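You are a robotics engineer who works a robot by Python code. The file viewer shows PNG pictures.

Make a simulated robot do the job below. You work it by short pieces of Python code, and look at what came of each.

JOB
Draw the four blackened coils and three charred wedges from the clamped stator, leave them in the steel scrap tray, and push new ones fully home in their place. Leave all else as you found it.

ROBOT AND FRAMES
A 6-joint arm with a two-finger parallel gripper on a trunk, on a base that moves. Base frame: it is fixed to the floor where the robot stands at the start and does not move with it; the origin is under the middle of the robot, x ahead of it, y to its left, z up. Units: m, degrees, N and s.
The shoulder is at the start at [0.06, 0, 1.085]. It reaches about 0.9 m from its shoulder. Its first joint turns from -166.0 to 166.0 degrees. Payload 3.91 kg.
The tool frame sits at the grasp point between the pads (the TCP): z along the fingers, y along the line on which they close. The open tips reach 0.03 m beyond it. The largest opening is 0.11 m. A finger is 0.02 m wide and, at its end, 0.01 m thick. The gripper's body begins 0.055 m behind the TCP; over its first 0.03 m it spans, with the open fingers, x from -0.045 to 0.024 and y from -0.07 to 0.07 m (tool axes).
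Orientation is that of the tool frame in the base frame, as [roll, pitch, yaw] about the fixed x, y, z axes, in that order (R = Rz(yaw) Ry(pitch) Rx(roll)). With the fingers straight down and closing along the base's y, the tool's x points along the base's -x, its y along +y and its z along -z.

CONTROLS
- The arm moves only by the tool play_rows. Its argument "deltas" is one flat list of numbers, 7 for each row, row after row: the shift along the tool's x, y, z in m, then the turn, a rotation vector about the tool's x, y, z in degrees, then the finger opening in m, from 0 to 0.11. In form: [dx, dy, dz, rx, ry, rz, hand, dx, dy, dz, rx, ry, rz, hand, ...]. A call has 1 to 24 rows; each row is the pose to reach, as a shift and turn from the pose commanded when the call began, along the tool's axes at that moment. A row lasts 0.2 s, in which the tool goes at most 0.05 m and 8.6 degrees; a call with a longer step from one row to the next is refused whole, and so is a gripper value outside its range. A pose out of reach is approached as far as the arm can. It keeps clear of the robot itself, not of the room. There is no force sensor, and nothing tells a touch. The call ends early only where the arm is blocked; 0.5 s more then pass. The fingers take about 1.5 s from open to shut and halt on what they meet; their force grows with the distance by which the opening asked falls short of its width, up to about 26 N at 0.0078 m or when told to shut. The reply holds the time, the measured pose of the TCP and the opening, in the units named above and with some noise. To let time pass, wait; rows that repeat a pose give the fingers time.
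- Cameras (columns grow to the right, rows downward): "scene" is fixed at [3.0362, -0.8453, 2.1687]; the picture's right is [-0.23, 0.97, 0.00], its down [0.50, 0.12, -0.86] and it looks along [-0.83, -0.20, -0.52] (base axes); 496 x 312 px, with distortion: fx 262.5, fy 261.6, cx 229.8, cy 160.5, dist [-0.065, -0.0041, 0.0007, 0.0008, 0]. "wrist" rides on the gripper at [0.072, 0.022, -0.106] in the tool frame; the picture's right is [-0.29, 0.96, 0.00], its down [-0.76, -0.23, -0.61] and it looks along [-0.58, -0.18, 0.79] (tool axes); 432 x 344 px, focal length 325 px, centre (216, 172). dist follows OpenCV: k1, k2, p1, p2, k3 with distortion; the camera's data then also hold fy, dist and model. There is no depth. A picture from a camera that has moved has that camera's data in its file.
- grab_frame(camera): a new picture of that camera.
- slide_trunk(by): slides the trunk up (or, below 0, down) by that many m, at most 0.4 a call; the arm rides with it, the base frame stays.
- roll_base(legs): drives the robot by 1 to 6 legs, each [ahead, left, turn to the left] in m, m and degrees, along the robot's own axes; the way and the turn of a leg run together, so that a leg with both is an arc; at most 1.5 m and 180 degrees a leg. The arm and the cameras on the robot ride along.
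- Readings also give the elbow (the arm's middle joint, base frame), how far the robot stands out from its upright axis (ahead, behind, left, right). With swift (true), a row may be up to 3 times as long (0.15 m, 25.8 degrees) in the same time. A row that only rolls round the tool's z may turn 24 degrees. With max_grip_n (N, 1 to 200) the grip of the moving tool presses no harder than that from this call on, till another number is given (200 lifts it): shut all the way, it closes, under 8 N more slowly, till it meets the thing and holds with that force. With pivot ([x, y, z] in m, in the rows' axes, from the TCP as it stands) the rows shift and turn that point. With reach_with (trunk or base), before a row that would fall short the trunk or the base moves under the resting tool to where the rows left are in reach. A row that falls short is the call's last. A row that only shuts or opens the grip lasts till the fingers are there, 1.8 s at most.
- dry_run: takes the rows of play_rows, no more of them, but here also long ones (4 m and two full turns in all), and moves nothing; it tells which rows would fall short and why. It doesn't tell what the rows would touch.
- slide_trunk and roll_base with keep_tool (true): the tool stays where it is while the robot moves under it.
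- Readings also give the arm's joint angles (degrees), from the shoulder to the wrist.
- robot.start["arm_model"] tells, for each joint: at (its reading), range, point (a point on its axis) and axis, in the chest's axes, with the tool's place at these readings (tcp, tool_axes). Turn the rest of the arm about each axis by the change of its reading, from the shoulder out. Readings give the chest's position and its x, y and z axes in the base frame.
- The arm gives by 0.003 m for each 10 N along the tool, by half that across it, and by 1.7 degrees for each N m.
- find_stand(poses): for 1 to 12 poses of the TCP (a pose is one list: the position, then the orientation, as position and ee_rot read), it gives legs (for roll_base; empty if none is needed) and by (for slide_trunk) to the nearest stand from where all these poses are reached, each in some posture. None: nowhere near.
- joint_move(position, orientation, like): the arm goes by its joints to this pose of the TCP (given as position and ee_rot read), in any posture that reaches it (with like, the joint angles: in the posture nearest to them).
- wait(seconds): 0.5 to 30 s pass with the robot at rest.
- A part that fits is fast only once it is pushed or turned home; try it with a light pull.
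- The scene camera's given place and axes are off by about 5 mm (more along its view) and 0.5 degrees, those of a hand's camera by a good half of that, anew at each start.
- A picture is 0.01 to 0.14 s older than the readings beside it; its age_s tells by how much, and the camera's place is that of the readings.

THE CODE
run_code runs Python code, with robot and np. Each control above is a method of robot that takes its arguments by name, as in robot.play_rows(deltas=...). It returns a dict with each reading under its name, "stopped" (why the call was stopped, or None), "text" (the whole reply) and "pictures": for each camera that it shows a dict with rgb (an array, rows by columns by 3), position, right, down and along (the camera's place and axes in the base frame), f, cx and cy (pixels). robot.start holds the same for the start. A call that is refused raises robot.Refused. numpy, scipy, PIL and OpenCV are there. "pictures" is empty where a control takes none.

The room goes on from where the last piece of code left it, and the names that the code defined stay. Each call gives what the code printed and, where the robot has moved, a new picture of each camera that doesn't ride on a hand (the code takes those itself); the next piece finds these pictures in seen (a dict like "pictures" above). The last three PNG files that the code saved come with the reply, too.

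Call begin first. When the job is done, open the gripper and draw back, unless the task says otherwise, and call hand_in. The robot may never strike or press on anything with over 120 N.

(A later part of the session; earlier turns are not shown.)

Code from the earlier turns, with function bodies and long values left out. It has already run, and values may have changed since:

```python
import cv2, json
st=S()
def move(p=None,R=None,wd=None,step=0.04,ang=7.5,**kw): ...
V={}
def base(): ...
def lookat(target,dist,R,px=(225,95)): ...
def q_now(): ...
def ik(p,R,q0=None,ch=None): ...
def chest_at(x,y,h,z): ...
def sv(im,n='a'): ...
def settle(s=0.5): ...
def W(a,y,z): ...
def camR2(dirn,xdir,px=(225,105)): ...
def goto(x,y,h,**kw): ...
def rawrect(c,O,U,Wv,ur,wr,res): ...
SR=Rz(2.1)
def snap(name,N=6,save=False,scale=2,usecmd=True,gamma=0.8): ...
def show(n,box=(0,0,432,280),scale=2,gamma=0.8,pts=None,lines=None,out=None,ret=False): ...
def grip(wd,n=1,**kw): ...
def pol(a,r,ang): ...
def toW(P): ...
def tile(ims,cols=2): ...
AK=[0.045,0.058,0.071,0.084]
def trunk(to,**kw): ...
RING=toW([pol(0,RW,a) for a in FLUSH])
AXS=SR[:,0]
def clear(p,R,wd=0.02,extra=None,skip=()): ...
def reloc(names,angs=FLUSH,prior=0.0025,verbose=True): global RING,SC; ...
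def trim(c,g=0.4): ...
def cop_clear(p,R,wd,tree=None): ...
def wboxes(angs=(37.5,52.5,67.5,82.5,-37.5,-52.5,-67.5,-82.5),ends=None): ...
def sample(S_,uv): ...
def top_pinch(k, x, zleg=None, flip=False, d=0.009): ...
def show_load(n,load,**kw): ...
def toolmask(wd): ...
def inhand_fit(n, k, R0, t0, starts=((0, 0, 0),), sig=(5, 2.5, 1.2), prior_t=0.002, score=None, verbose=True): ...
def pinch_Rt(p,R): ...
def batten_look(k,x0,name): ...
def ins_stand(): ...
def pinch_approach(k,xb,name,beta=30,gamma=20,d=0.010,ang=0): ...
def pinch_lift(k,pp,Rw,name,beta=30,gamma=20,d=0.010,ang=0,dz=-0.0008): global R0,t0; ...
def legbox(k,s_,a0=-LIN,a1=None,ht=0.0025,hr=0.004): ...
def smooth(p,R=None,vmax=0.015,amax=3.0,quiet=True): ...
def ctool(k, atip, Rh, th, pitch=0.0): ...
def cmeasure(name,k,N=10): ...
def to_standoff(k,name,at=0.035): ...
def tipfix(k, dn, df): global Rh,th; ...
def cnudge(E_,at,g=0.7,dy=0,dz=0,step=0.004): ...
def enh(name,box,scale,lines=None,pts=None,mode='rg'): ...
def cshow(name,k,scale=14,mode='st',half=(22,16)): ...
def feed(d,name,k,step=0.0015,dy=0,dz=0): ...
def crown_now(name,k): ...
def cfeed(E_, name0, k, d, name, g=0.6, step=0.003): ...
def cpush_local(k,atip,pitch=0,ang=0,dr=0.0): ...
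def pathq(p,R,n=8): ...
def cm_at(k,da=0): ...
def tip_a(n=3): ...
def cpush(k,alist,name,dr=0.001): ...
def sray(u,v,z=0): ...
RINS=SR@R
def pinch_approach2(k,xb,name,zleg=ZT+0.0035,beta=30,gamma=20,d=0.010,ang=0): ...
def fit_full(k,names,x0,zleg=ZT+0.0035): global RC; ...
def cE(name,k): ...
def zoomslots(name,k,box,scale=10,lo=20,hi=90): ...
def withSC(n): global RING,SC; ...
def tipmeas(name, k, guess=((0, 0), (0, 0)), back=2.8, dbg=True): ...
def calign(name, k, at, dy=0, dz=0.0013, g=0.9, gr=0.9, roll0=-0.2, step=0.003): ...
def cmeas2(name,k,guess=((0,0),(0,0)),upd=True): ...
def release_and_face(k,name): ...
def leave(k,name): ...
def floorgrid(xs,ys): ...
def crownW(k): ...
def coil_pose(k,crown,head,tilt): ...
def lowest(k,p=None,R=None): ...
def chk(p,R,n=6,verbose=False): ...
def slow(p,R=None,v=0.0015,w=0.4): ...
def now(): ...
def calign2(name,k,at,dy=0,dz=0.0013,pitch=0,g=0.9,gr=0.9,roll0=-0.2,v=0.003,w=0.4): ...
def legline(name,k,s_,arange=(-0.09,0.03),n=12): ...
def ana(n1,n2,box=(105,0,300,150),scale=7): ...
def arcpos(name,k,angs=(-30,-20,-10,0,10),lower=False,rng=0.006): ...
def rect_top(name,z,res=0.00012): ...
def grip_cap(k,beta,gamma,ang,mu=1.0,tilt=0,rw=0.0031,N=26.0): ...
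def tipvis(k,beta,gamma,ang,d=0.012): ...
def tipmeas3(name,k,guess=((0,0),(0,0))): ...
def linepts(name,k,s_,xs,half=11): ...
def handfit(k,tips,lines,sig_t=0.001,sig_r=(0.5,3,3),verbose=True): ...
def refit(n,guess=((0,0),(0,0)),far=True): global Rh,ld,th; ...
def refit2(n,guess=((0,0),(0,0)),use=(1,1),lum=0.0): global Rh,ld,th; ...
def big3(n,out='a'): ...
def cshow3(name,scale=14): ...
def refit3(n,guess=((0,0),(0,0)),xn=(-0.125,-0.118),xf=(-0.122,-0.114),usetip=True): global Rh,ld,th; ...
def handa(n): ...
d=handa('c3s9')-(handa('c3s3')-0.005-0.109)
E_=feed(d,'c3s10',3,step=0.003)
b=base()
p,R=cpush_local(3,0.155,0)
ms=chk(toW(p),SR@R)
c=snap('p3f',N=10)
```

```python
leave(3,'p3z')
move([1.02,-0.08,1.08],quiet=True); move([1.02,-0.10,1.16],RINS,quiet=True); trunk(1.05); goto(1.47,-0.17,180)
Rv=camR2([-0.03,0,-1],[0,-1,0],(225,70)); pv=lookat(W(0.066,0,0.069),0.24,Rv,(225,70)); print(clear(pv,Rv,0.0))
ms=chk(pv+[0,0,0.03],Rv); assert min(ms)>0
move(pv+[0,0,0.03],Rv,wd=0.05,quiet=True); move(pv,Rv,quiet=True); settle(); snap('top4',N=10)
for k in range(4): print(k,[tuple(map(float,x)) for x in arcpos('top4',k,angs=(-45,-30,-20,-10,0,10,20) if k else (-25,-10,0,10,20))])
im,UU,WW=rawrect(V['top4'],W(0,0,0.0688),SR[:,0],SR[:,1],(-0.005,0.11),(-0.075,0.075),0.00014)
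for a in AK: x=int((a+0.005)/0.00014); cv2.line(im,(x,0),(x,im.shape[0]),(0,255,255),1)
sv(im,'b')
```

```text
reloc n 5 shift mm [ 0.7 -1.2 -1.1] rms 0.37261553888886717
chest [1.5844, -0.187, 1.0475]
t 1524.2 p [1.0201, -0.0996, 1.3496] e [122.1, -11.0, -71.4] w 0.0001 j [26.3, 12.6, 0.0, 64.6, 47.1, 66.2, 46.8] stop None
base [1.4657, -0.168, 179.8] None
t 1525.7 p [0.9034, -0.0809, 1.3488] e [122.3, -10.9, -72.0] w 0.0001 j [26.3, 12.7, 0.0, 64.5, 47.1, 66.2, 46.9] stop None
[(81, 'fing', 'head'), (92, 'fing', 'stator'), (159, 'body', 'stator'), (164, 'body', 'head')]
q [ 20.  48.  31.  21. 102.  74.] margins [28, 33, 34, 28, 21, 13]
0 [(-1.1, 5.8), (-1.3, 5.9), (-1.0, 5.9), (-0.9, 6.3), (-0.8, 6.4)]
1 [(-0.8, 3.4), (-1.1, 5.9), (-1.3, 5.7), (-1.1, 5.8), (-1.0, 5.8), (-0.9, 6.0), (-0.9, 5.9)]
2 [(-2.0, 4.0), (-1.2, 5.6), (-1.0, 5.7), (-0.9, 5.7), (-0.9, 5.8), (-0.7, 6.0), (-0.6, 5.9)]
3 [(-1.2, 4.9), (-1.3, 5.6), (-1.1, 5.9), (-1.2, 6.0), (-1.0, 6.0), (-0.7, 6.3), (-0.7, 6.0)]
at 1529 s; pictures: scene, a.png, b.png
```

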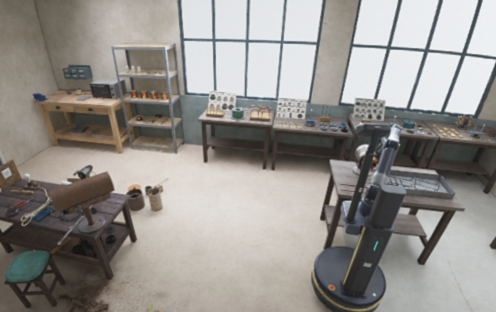

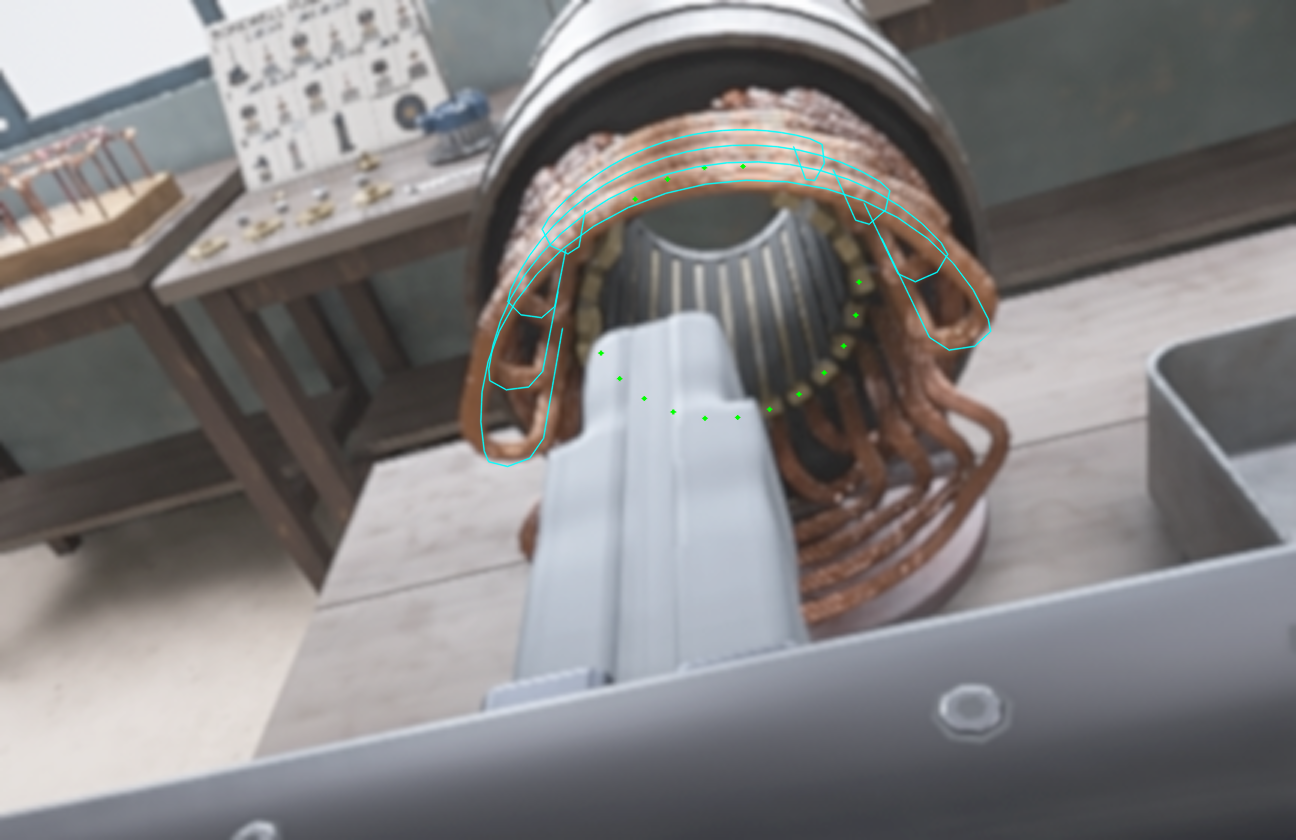

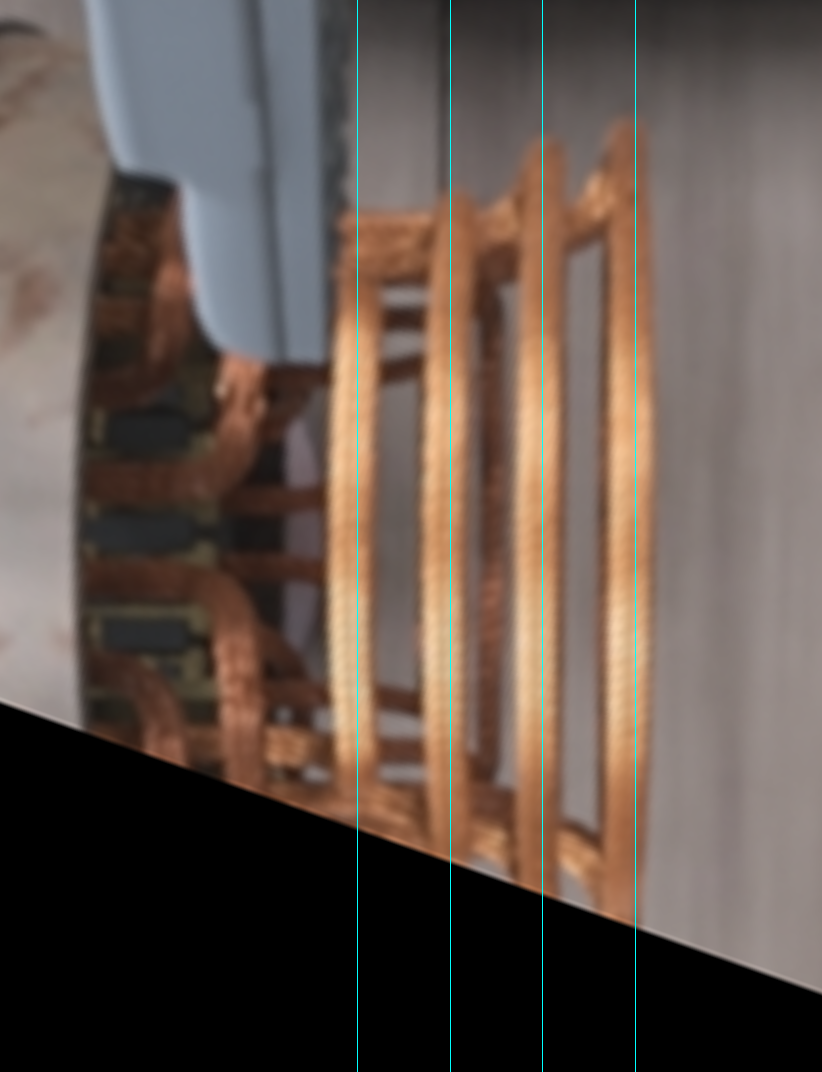

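```python
move(st.p+[0.06,0,0.06],quiet=True); move([0.97,-0.10,1.30],RINS,wd=0.05,quiet=True); goto(1.585,-0.17,180); trunk(0.86)
def look(name,target,dirn,dist,xdir,px=(225,80)):
    R=camR2(SR@np.array(dirn),xdir,px); p=lookat(toW(target),dist,R,px); print(np.round(p,3),clear(p,R,st.w)[:2],cop_clear(p,R,st.w)); ms=chk(p,R,8)
    if min(ms)>2 and clear(p,R,st.w)[0][0]>15:
        move(p,R,step=0.03,ang=6,quiet=True); settle(); snap(name,N=10); reloc([name]); return True
ok=look('wR',pol(0.015,0.045,60),[-0.82,0.55,-0.05],0.27,[0,-1,0.0],px=(235,80))
if ok: sv(tile([show('wR',box=(160,10,310,150),scale=6,gamma=0.55,ret=True),show('wR',box=(160,10,310,150),scale=6,gamma=0.55,lines=wboxes(),ret=True)]),'a')
```

```text
base [1.5834, -0.1688, 179.9] None
t 1534.0 p [1.0883, -0.1017, 1.3014] e [122.1, -11.3, -71.1] w 0.0496 j [28.9, 2.1, 0.0, 83.9, 51.9, 63.2, 37.2] stop None
chest [1.5861, -0.1752, 0.8601]
t 1536.9 p [1.0901, -0.1008, 1.1125] e [122.1, -11.3, -71.1] w 0.0496 j [28.6, 2.0, 0.0, 84.0, 51.8, 63.0, 37.4] stop None
[ 0.91  -0.076  0.965] [(32, 'fing', 'head'), (112, 'body', 'head')] 49.5
q [ 12.  30.  94. 164.  33. -77.] margins [14, 16, 18, 14, 10, 12, -99, -99]
at 1537 s; pictures: scene
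```

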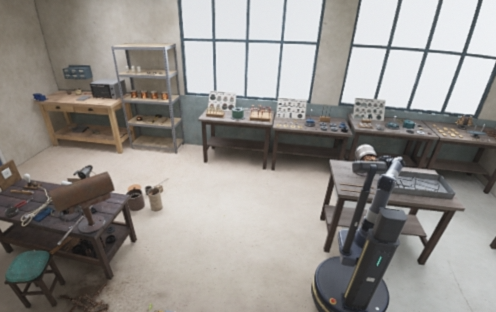

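```python
goto(1.585,-0.36,180)
def both(n): return tile([show(n,box=(160,5,310,145),scale=6,gamma=0.55,ret=True),show(n,box=(160,5,310,145),scale=6,gamma=0.55,lines=wboxes(),ret=True)])
if look('wR',pol(0.015,0.045,60),[-0.82,0.52,-0.12],0.27,[0,-1,0.0],px=(235,75)): sv(both('wR'),'a')
move(st.p+[0.05,0,0],quiet=True); goto(1.585,-0.12,180,keep_tool=True) if False else None
if look('wL',pol(0.015,0.045,-60),[-0.88,-0.42,-0.12],0.29,[0,-1,0.0],px=(235,75)): sv(both('wL'),'b')
```

```text
base [1.5873, -0.3569, 179.9] None
t 1538.7 p [1.0905, -0.2901, 1.1114] e [122.2, -11.3, -71.3] w 0.0496 j [27.0, 1.2, 0.0, 84.6, 50.6, 61.8, 38.6] stop None
[ 0.913 -0.071  0.976] [(32, 'fing', 'head'), (112, 'fing', 'stator')] 58.1
q [ 31.  37.  79. 131.  30. -48.] margins [16, 19, 23, 28, 24, 21, 21, 22]
reloc n 12 shift mm [-0.5  0.7 -1. ] rms 0.6745334458264083
[0.906 0.002 0.975] [(33, 'fing', 'head'), (51, 'back', 'tray')] 46.4
q [46. 79.  2. 89. 93. 15.] margins [33, 40, 48, 45, 35, 22, 5, -99]
at 1544 s; pictures: scene, a.png
```

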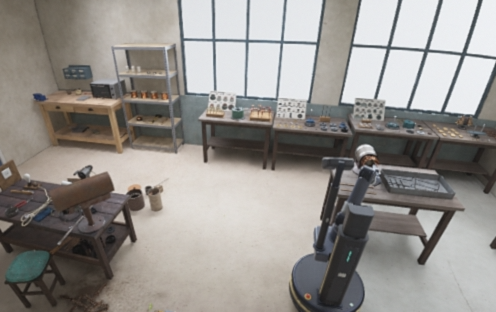

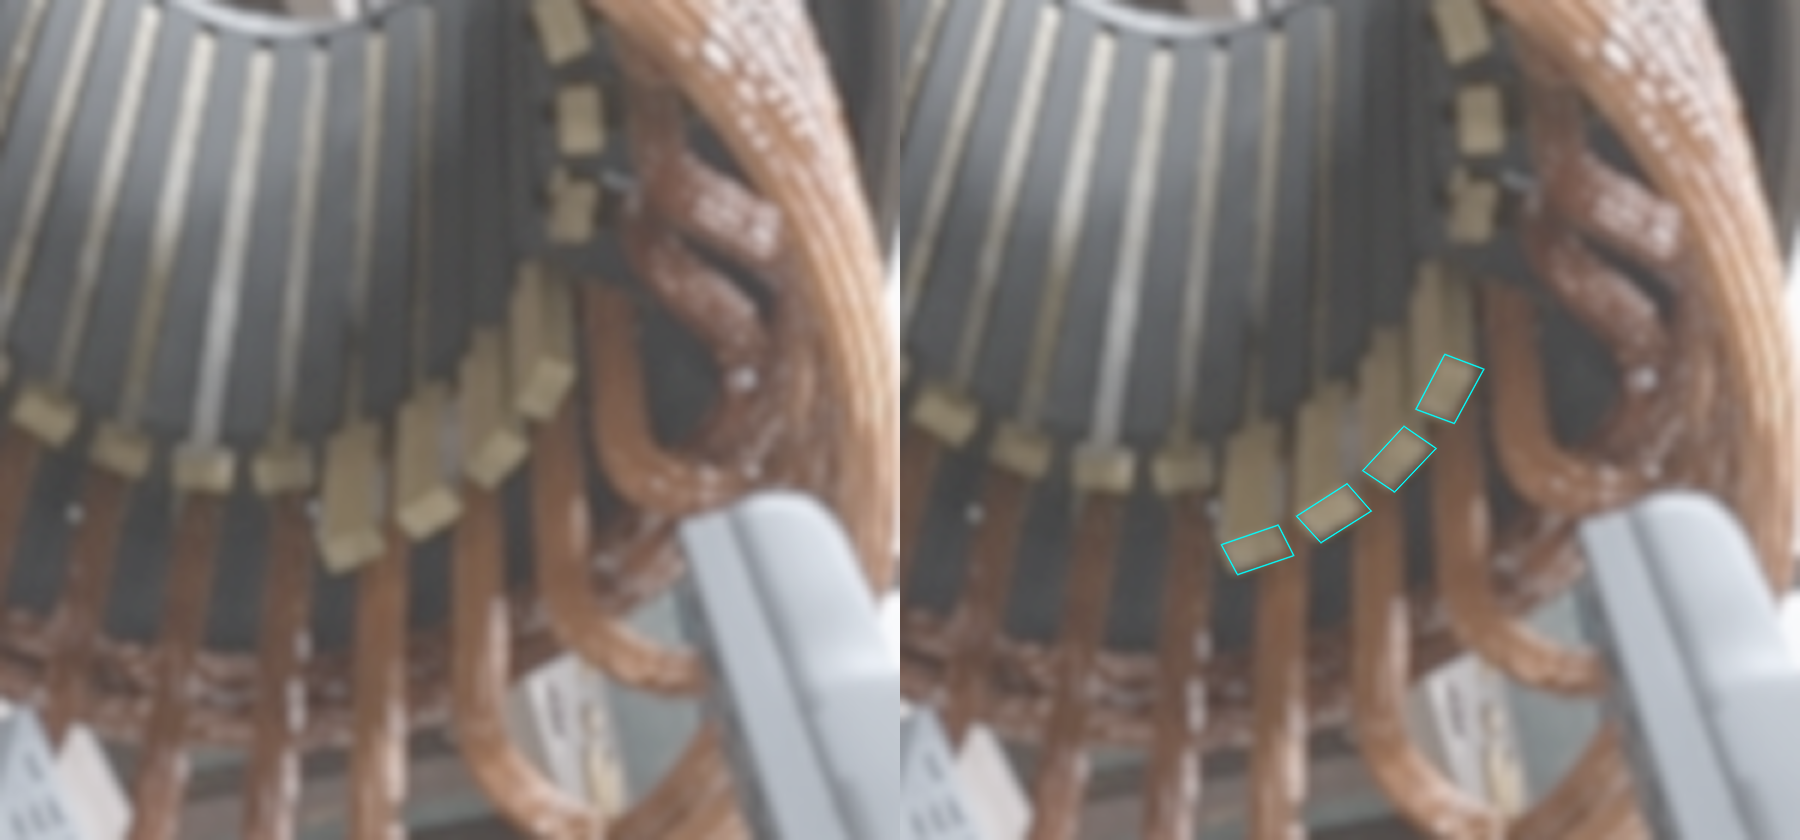

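```python
move([1.0,-0.2,1.06],RINS,quiet=True); goto(1.585,-0.12,180)
if look('wL',pol(0.015,0.045,-60),[-0.88,-0.42,-0.12],0.29,[0,-1,0.0],px=(235,75)): sv(both('wL'),'b')
```

```text
base [1.5847, -0.1184, -179.9] None
t 1547.4 p [0.9962, 0.0347, 1.0619] e [122.3, -10.9, -70.7] w 0.0496 j [33.0, 21.9, 0.0, 70.1, 55.4, 63.1, 28.8] stop None
[0.906 0.002 0.975] [(33, 'fing', 'head'), (51, 'back', 'tray')] 46.4
q [ 29.  48.  62.  92.  78. -14.] margins [35, 38, 41, 44, 47, 44, 41, 37]
reloc n 11 shift mm [-3.1 -2.1 -0.9] rms 0.7167917755497593
at 1550 s; pictures: scene, b.png
```

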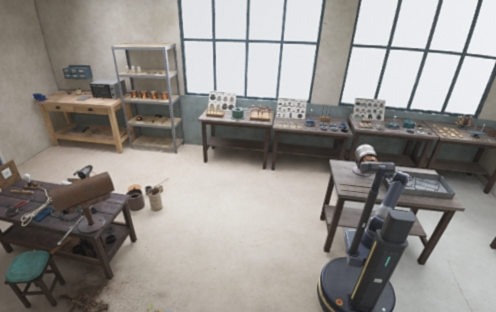

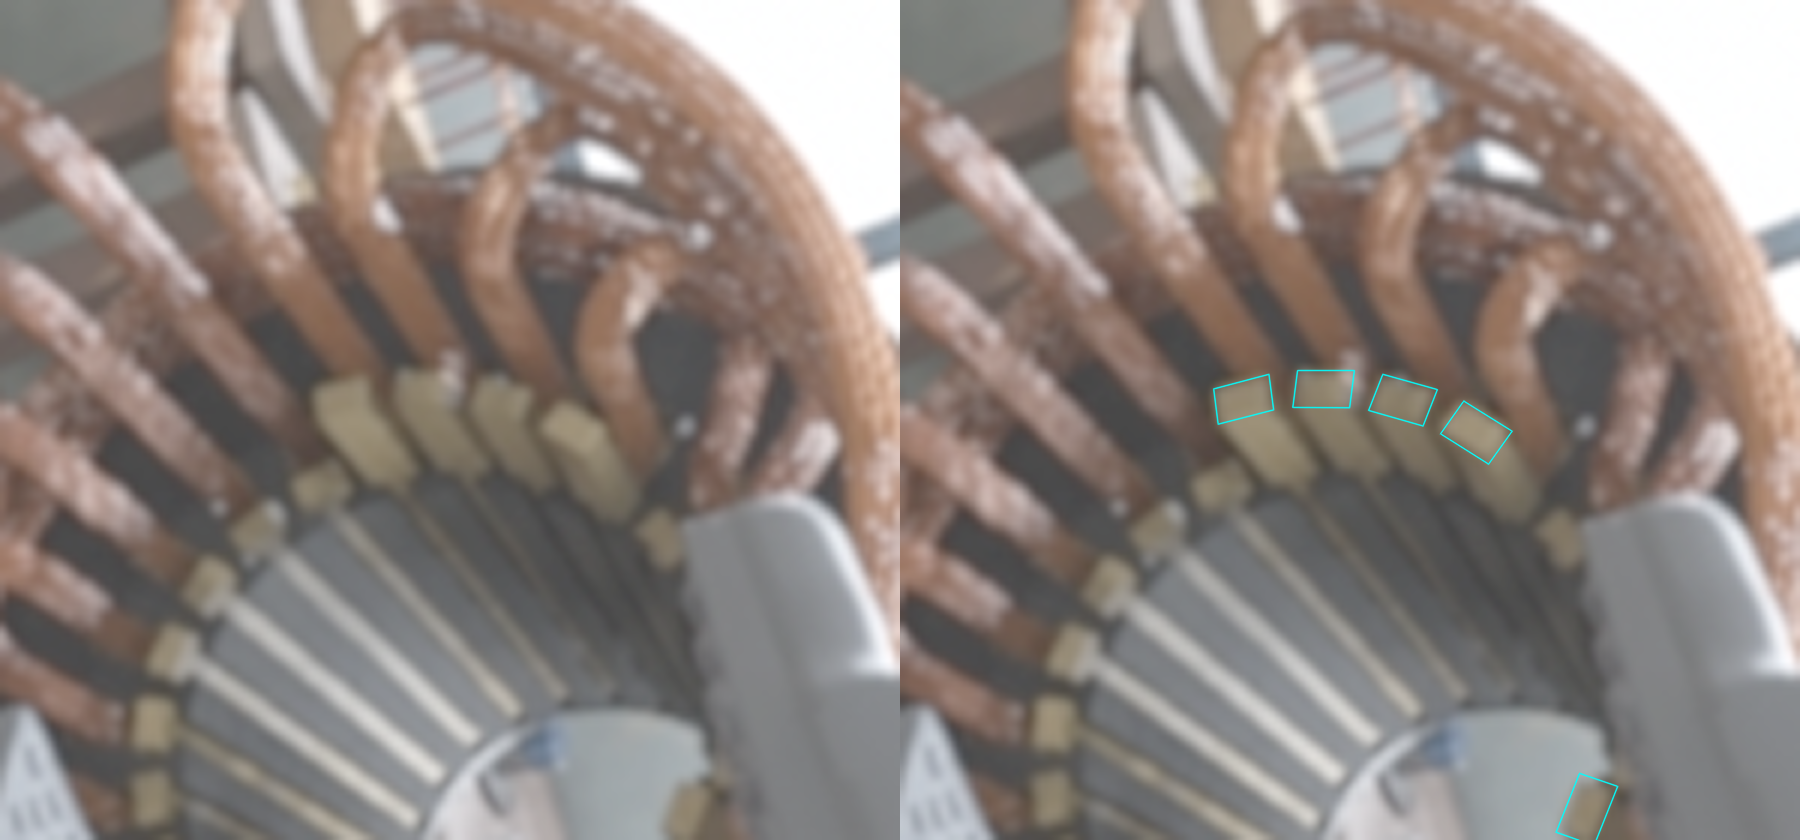

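```python
move(st.p+[0.06,0,0.04],quiet=True); move([1.0,-0.06,1.16],RINS,wd=0.11,quiet=True); trunk(1.10); goto(1.50,0.25,180)
R=camR2([-0.25,0,-1],[0,-1,0],(216,100)); p=lookat(np.array([0.83,0.27,0.79]),0.48,R,(216,100)); ms=chk(p,R); print(p); assert min(ms)>2
move(p,R,quiet=True); settle(); snap('trayA',N=8); move(p+[0,0.21,0],quiet=True); settle(); snap('trayB',N=8)
sv(tile([show(n,box=(0,0,432,250),scale=3,gamma=0.8,ret=True) for n in ('trayA','trayB')],1),'a')
```

```text
chest [1.5846, -0.1304, 1.1]
t 1556.8 p [1.0018, -0.0609, 1.3981] e [122.3, -11.0, -70.9] w 0.11 j [22.4, 14.2, 0.0, 63.2, 45.3, 64.0, 49.2] stop None
base [1.507, 0.2447, -180.1] None
t 1559.4 p [0.9179, 0.3062, 1.4009] e [122.4, -11.0, -71.0] w 0.11 j [20.6, 13.5, 0.0, 63.5, 43.8, 63.1, 50.6] stop None
q [16. 31. 76. 33. 63. 60.] margins [28, 30, 32, 35, 38, 43]
[0.9221 0.2931 1.1306]
at 1565 s; pictures: scene, a.png
```

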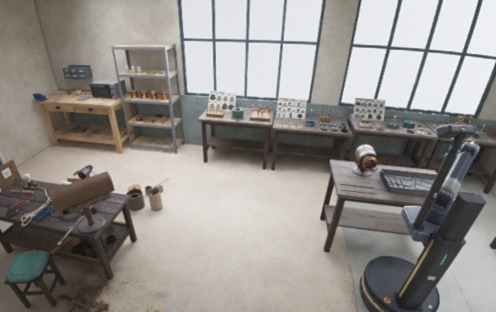

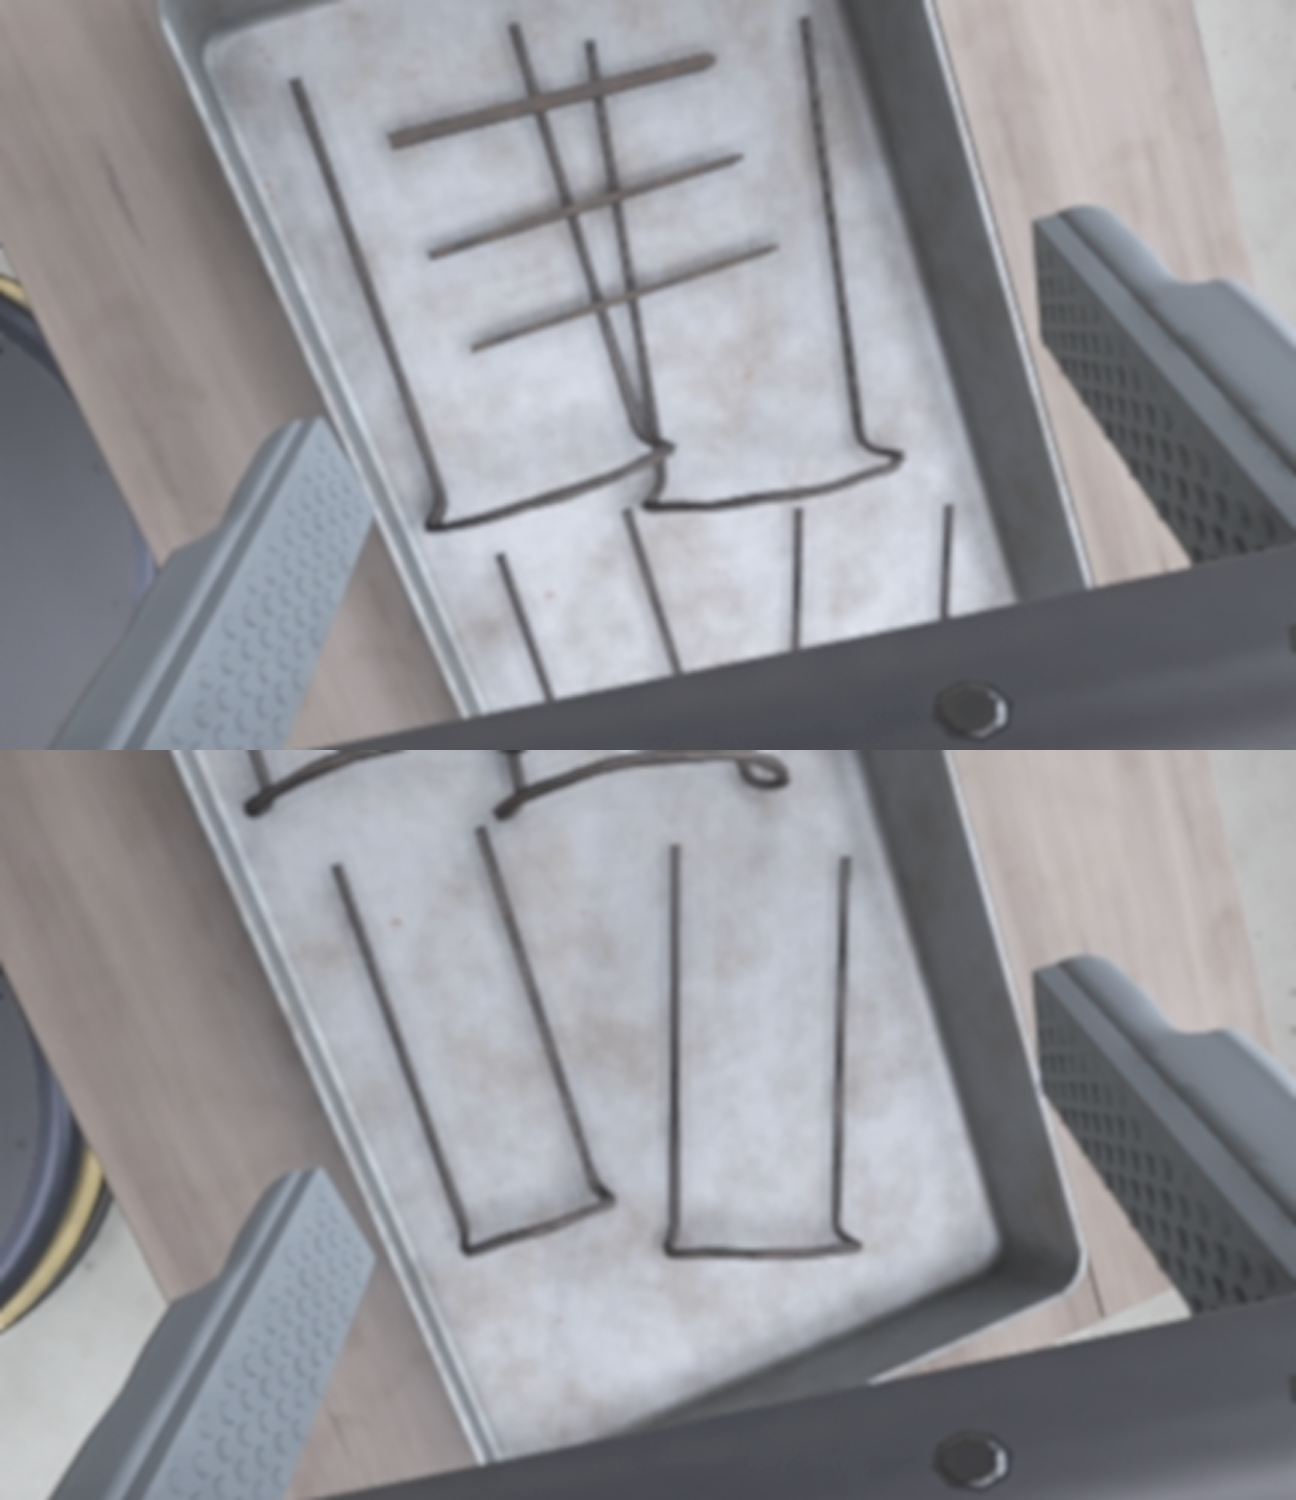

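```python
P=np.array([1.02,0.28,1.32]); ms=chk(P,RINS); assert min(ms)>0; move(P,RINS,wd=0.11,quiet=True); goto(1.56,0.0,180); goto(1.56,-0.85,135); r=settle(2.0); print(r['text'])
now_=np.mean([robot.grab_frame(camera='scene')['pictures']['scene']['rgb'] for i in range(6)],0).astype(np.uint8); s0=robot.start['pictures']['scene']['rgb']
sv(tile([cv2.resize(x[60:300,170:496],None,fx=3,fy=3,interpolation=cv2.INTER_CUBIC) for x in (s0,now_)],2),'a')
```

```text
q [22. -2. 93. 51. 54. 38.] margins [40, 40, 32, 24, 17, 10]
base [1.5483, 0.0055, -179.8] None
t 1569.9 p [1.0744, 0.0359, 1.32] e [122.5, -10.9, -71.0] w 0.11 j [24.9, -2.5, 0.0, 93.5, 52.2, 57.0, 35.6] stop None
base [1.5774, -0.8506, 136.7] None
t 1576.4 p [1.2518, -0.4989, 1.317] e [122.5, -10.9, -114.4] w 0.11 j [22.8, -3.4, 0.0, 94.0, 50.7, 55.5, 37.3] stop None
t: 1578.4
position: [1.2513, -0.4994, 1.3171]
ee_rot: [122.5, -10.9, -114.4]
width: 0.11
joint angles: [22.8, -3.4, 0.0, 94.0, 50.7, 55.5, 37.4]
elbow: [1.5562, -0.858, 1.4589]
trunk travel left (down, up): [-0.538, 0.052]
robot x, y, heading: [1.5774, -0.8506, 136.7]
stands out: [0.541, 0.296, 0.296, 0.296]
chest position: [1.577, -0.8522, 1.0975]
chest axes: [[-0.7283, 0.6853, -0.0001], [-0.6853, -0.7283, -0.0004], [-0.0003, -0.0002, 1.0]]
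at 1578 s; pictures: scene, a.png
```

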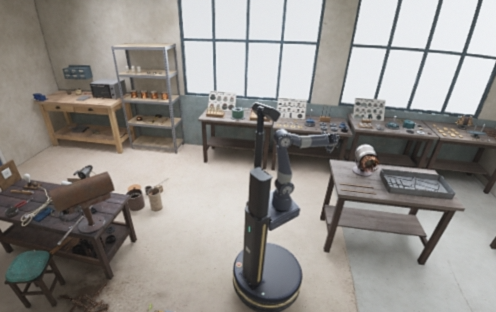

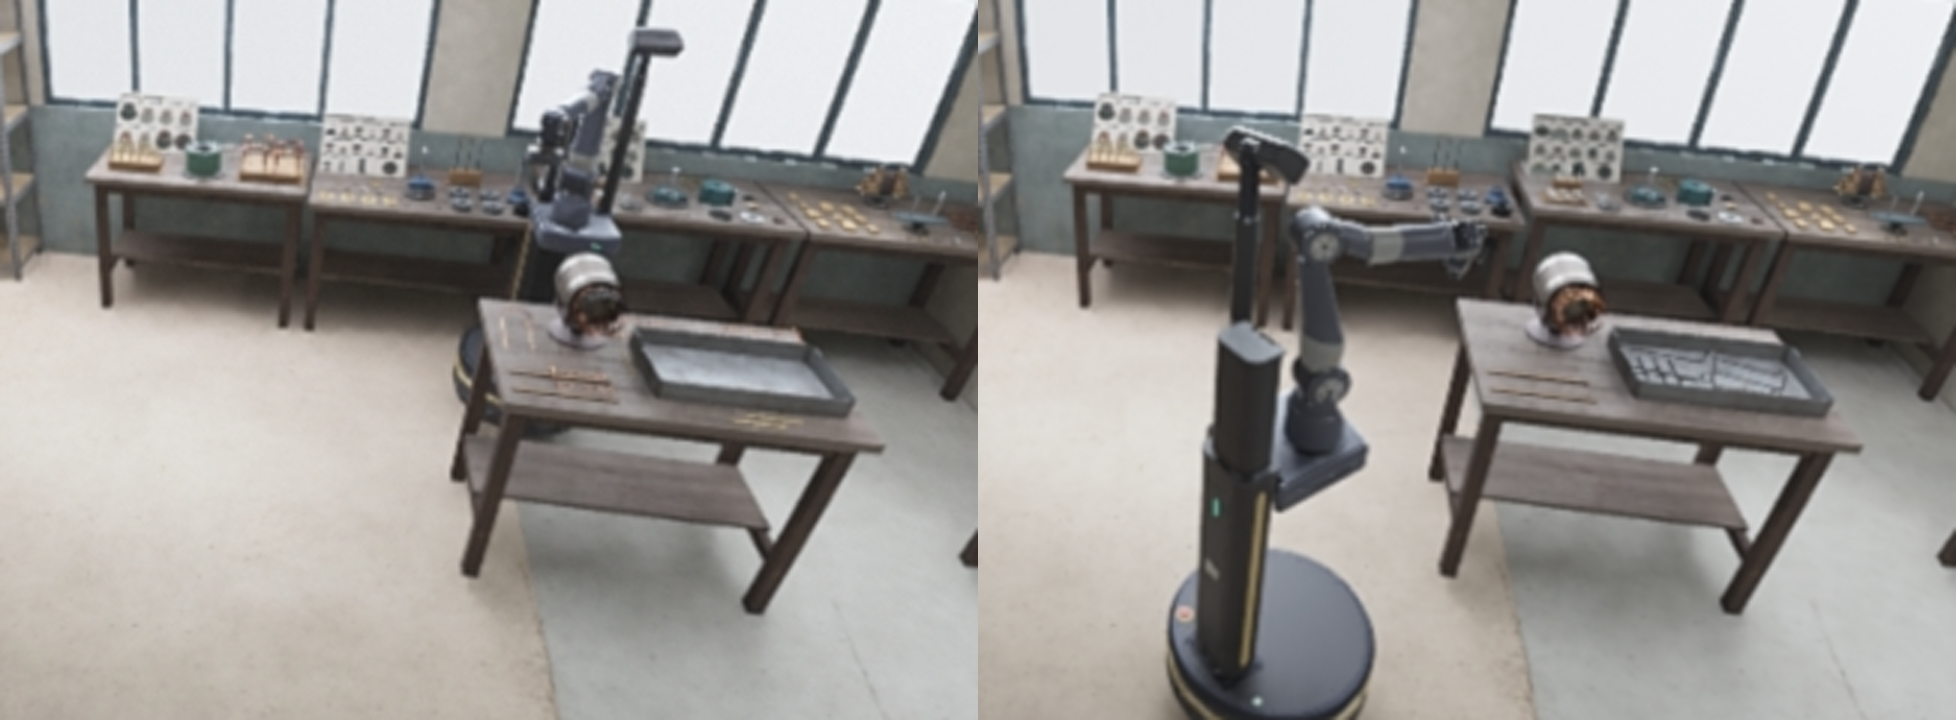

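Request:
hand_in()

```text
Handed in.
```

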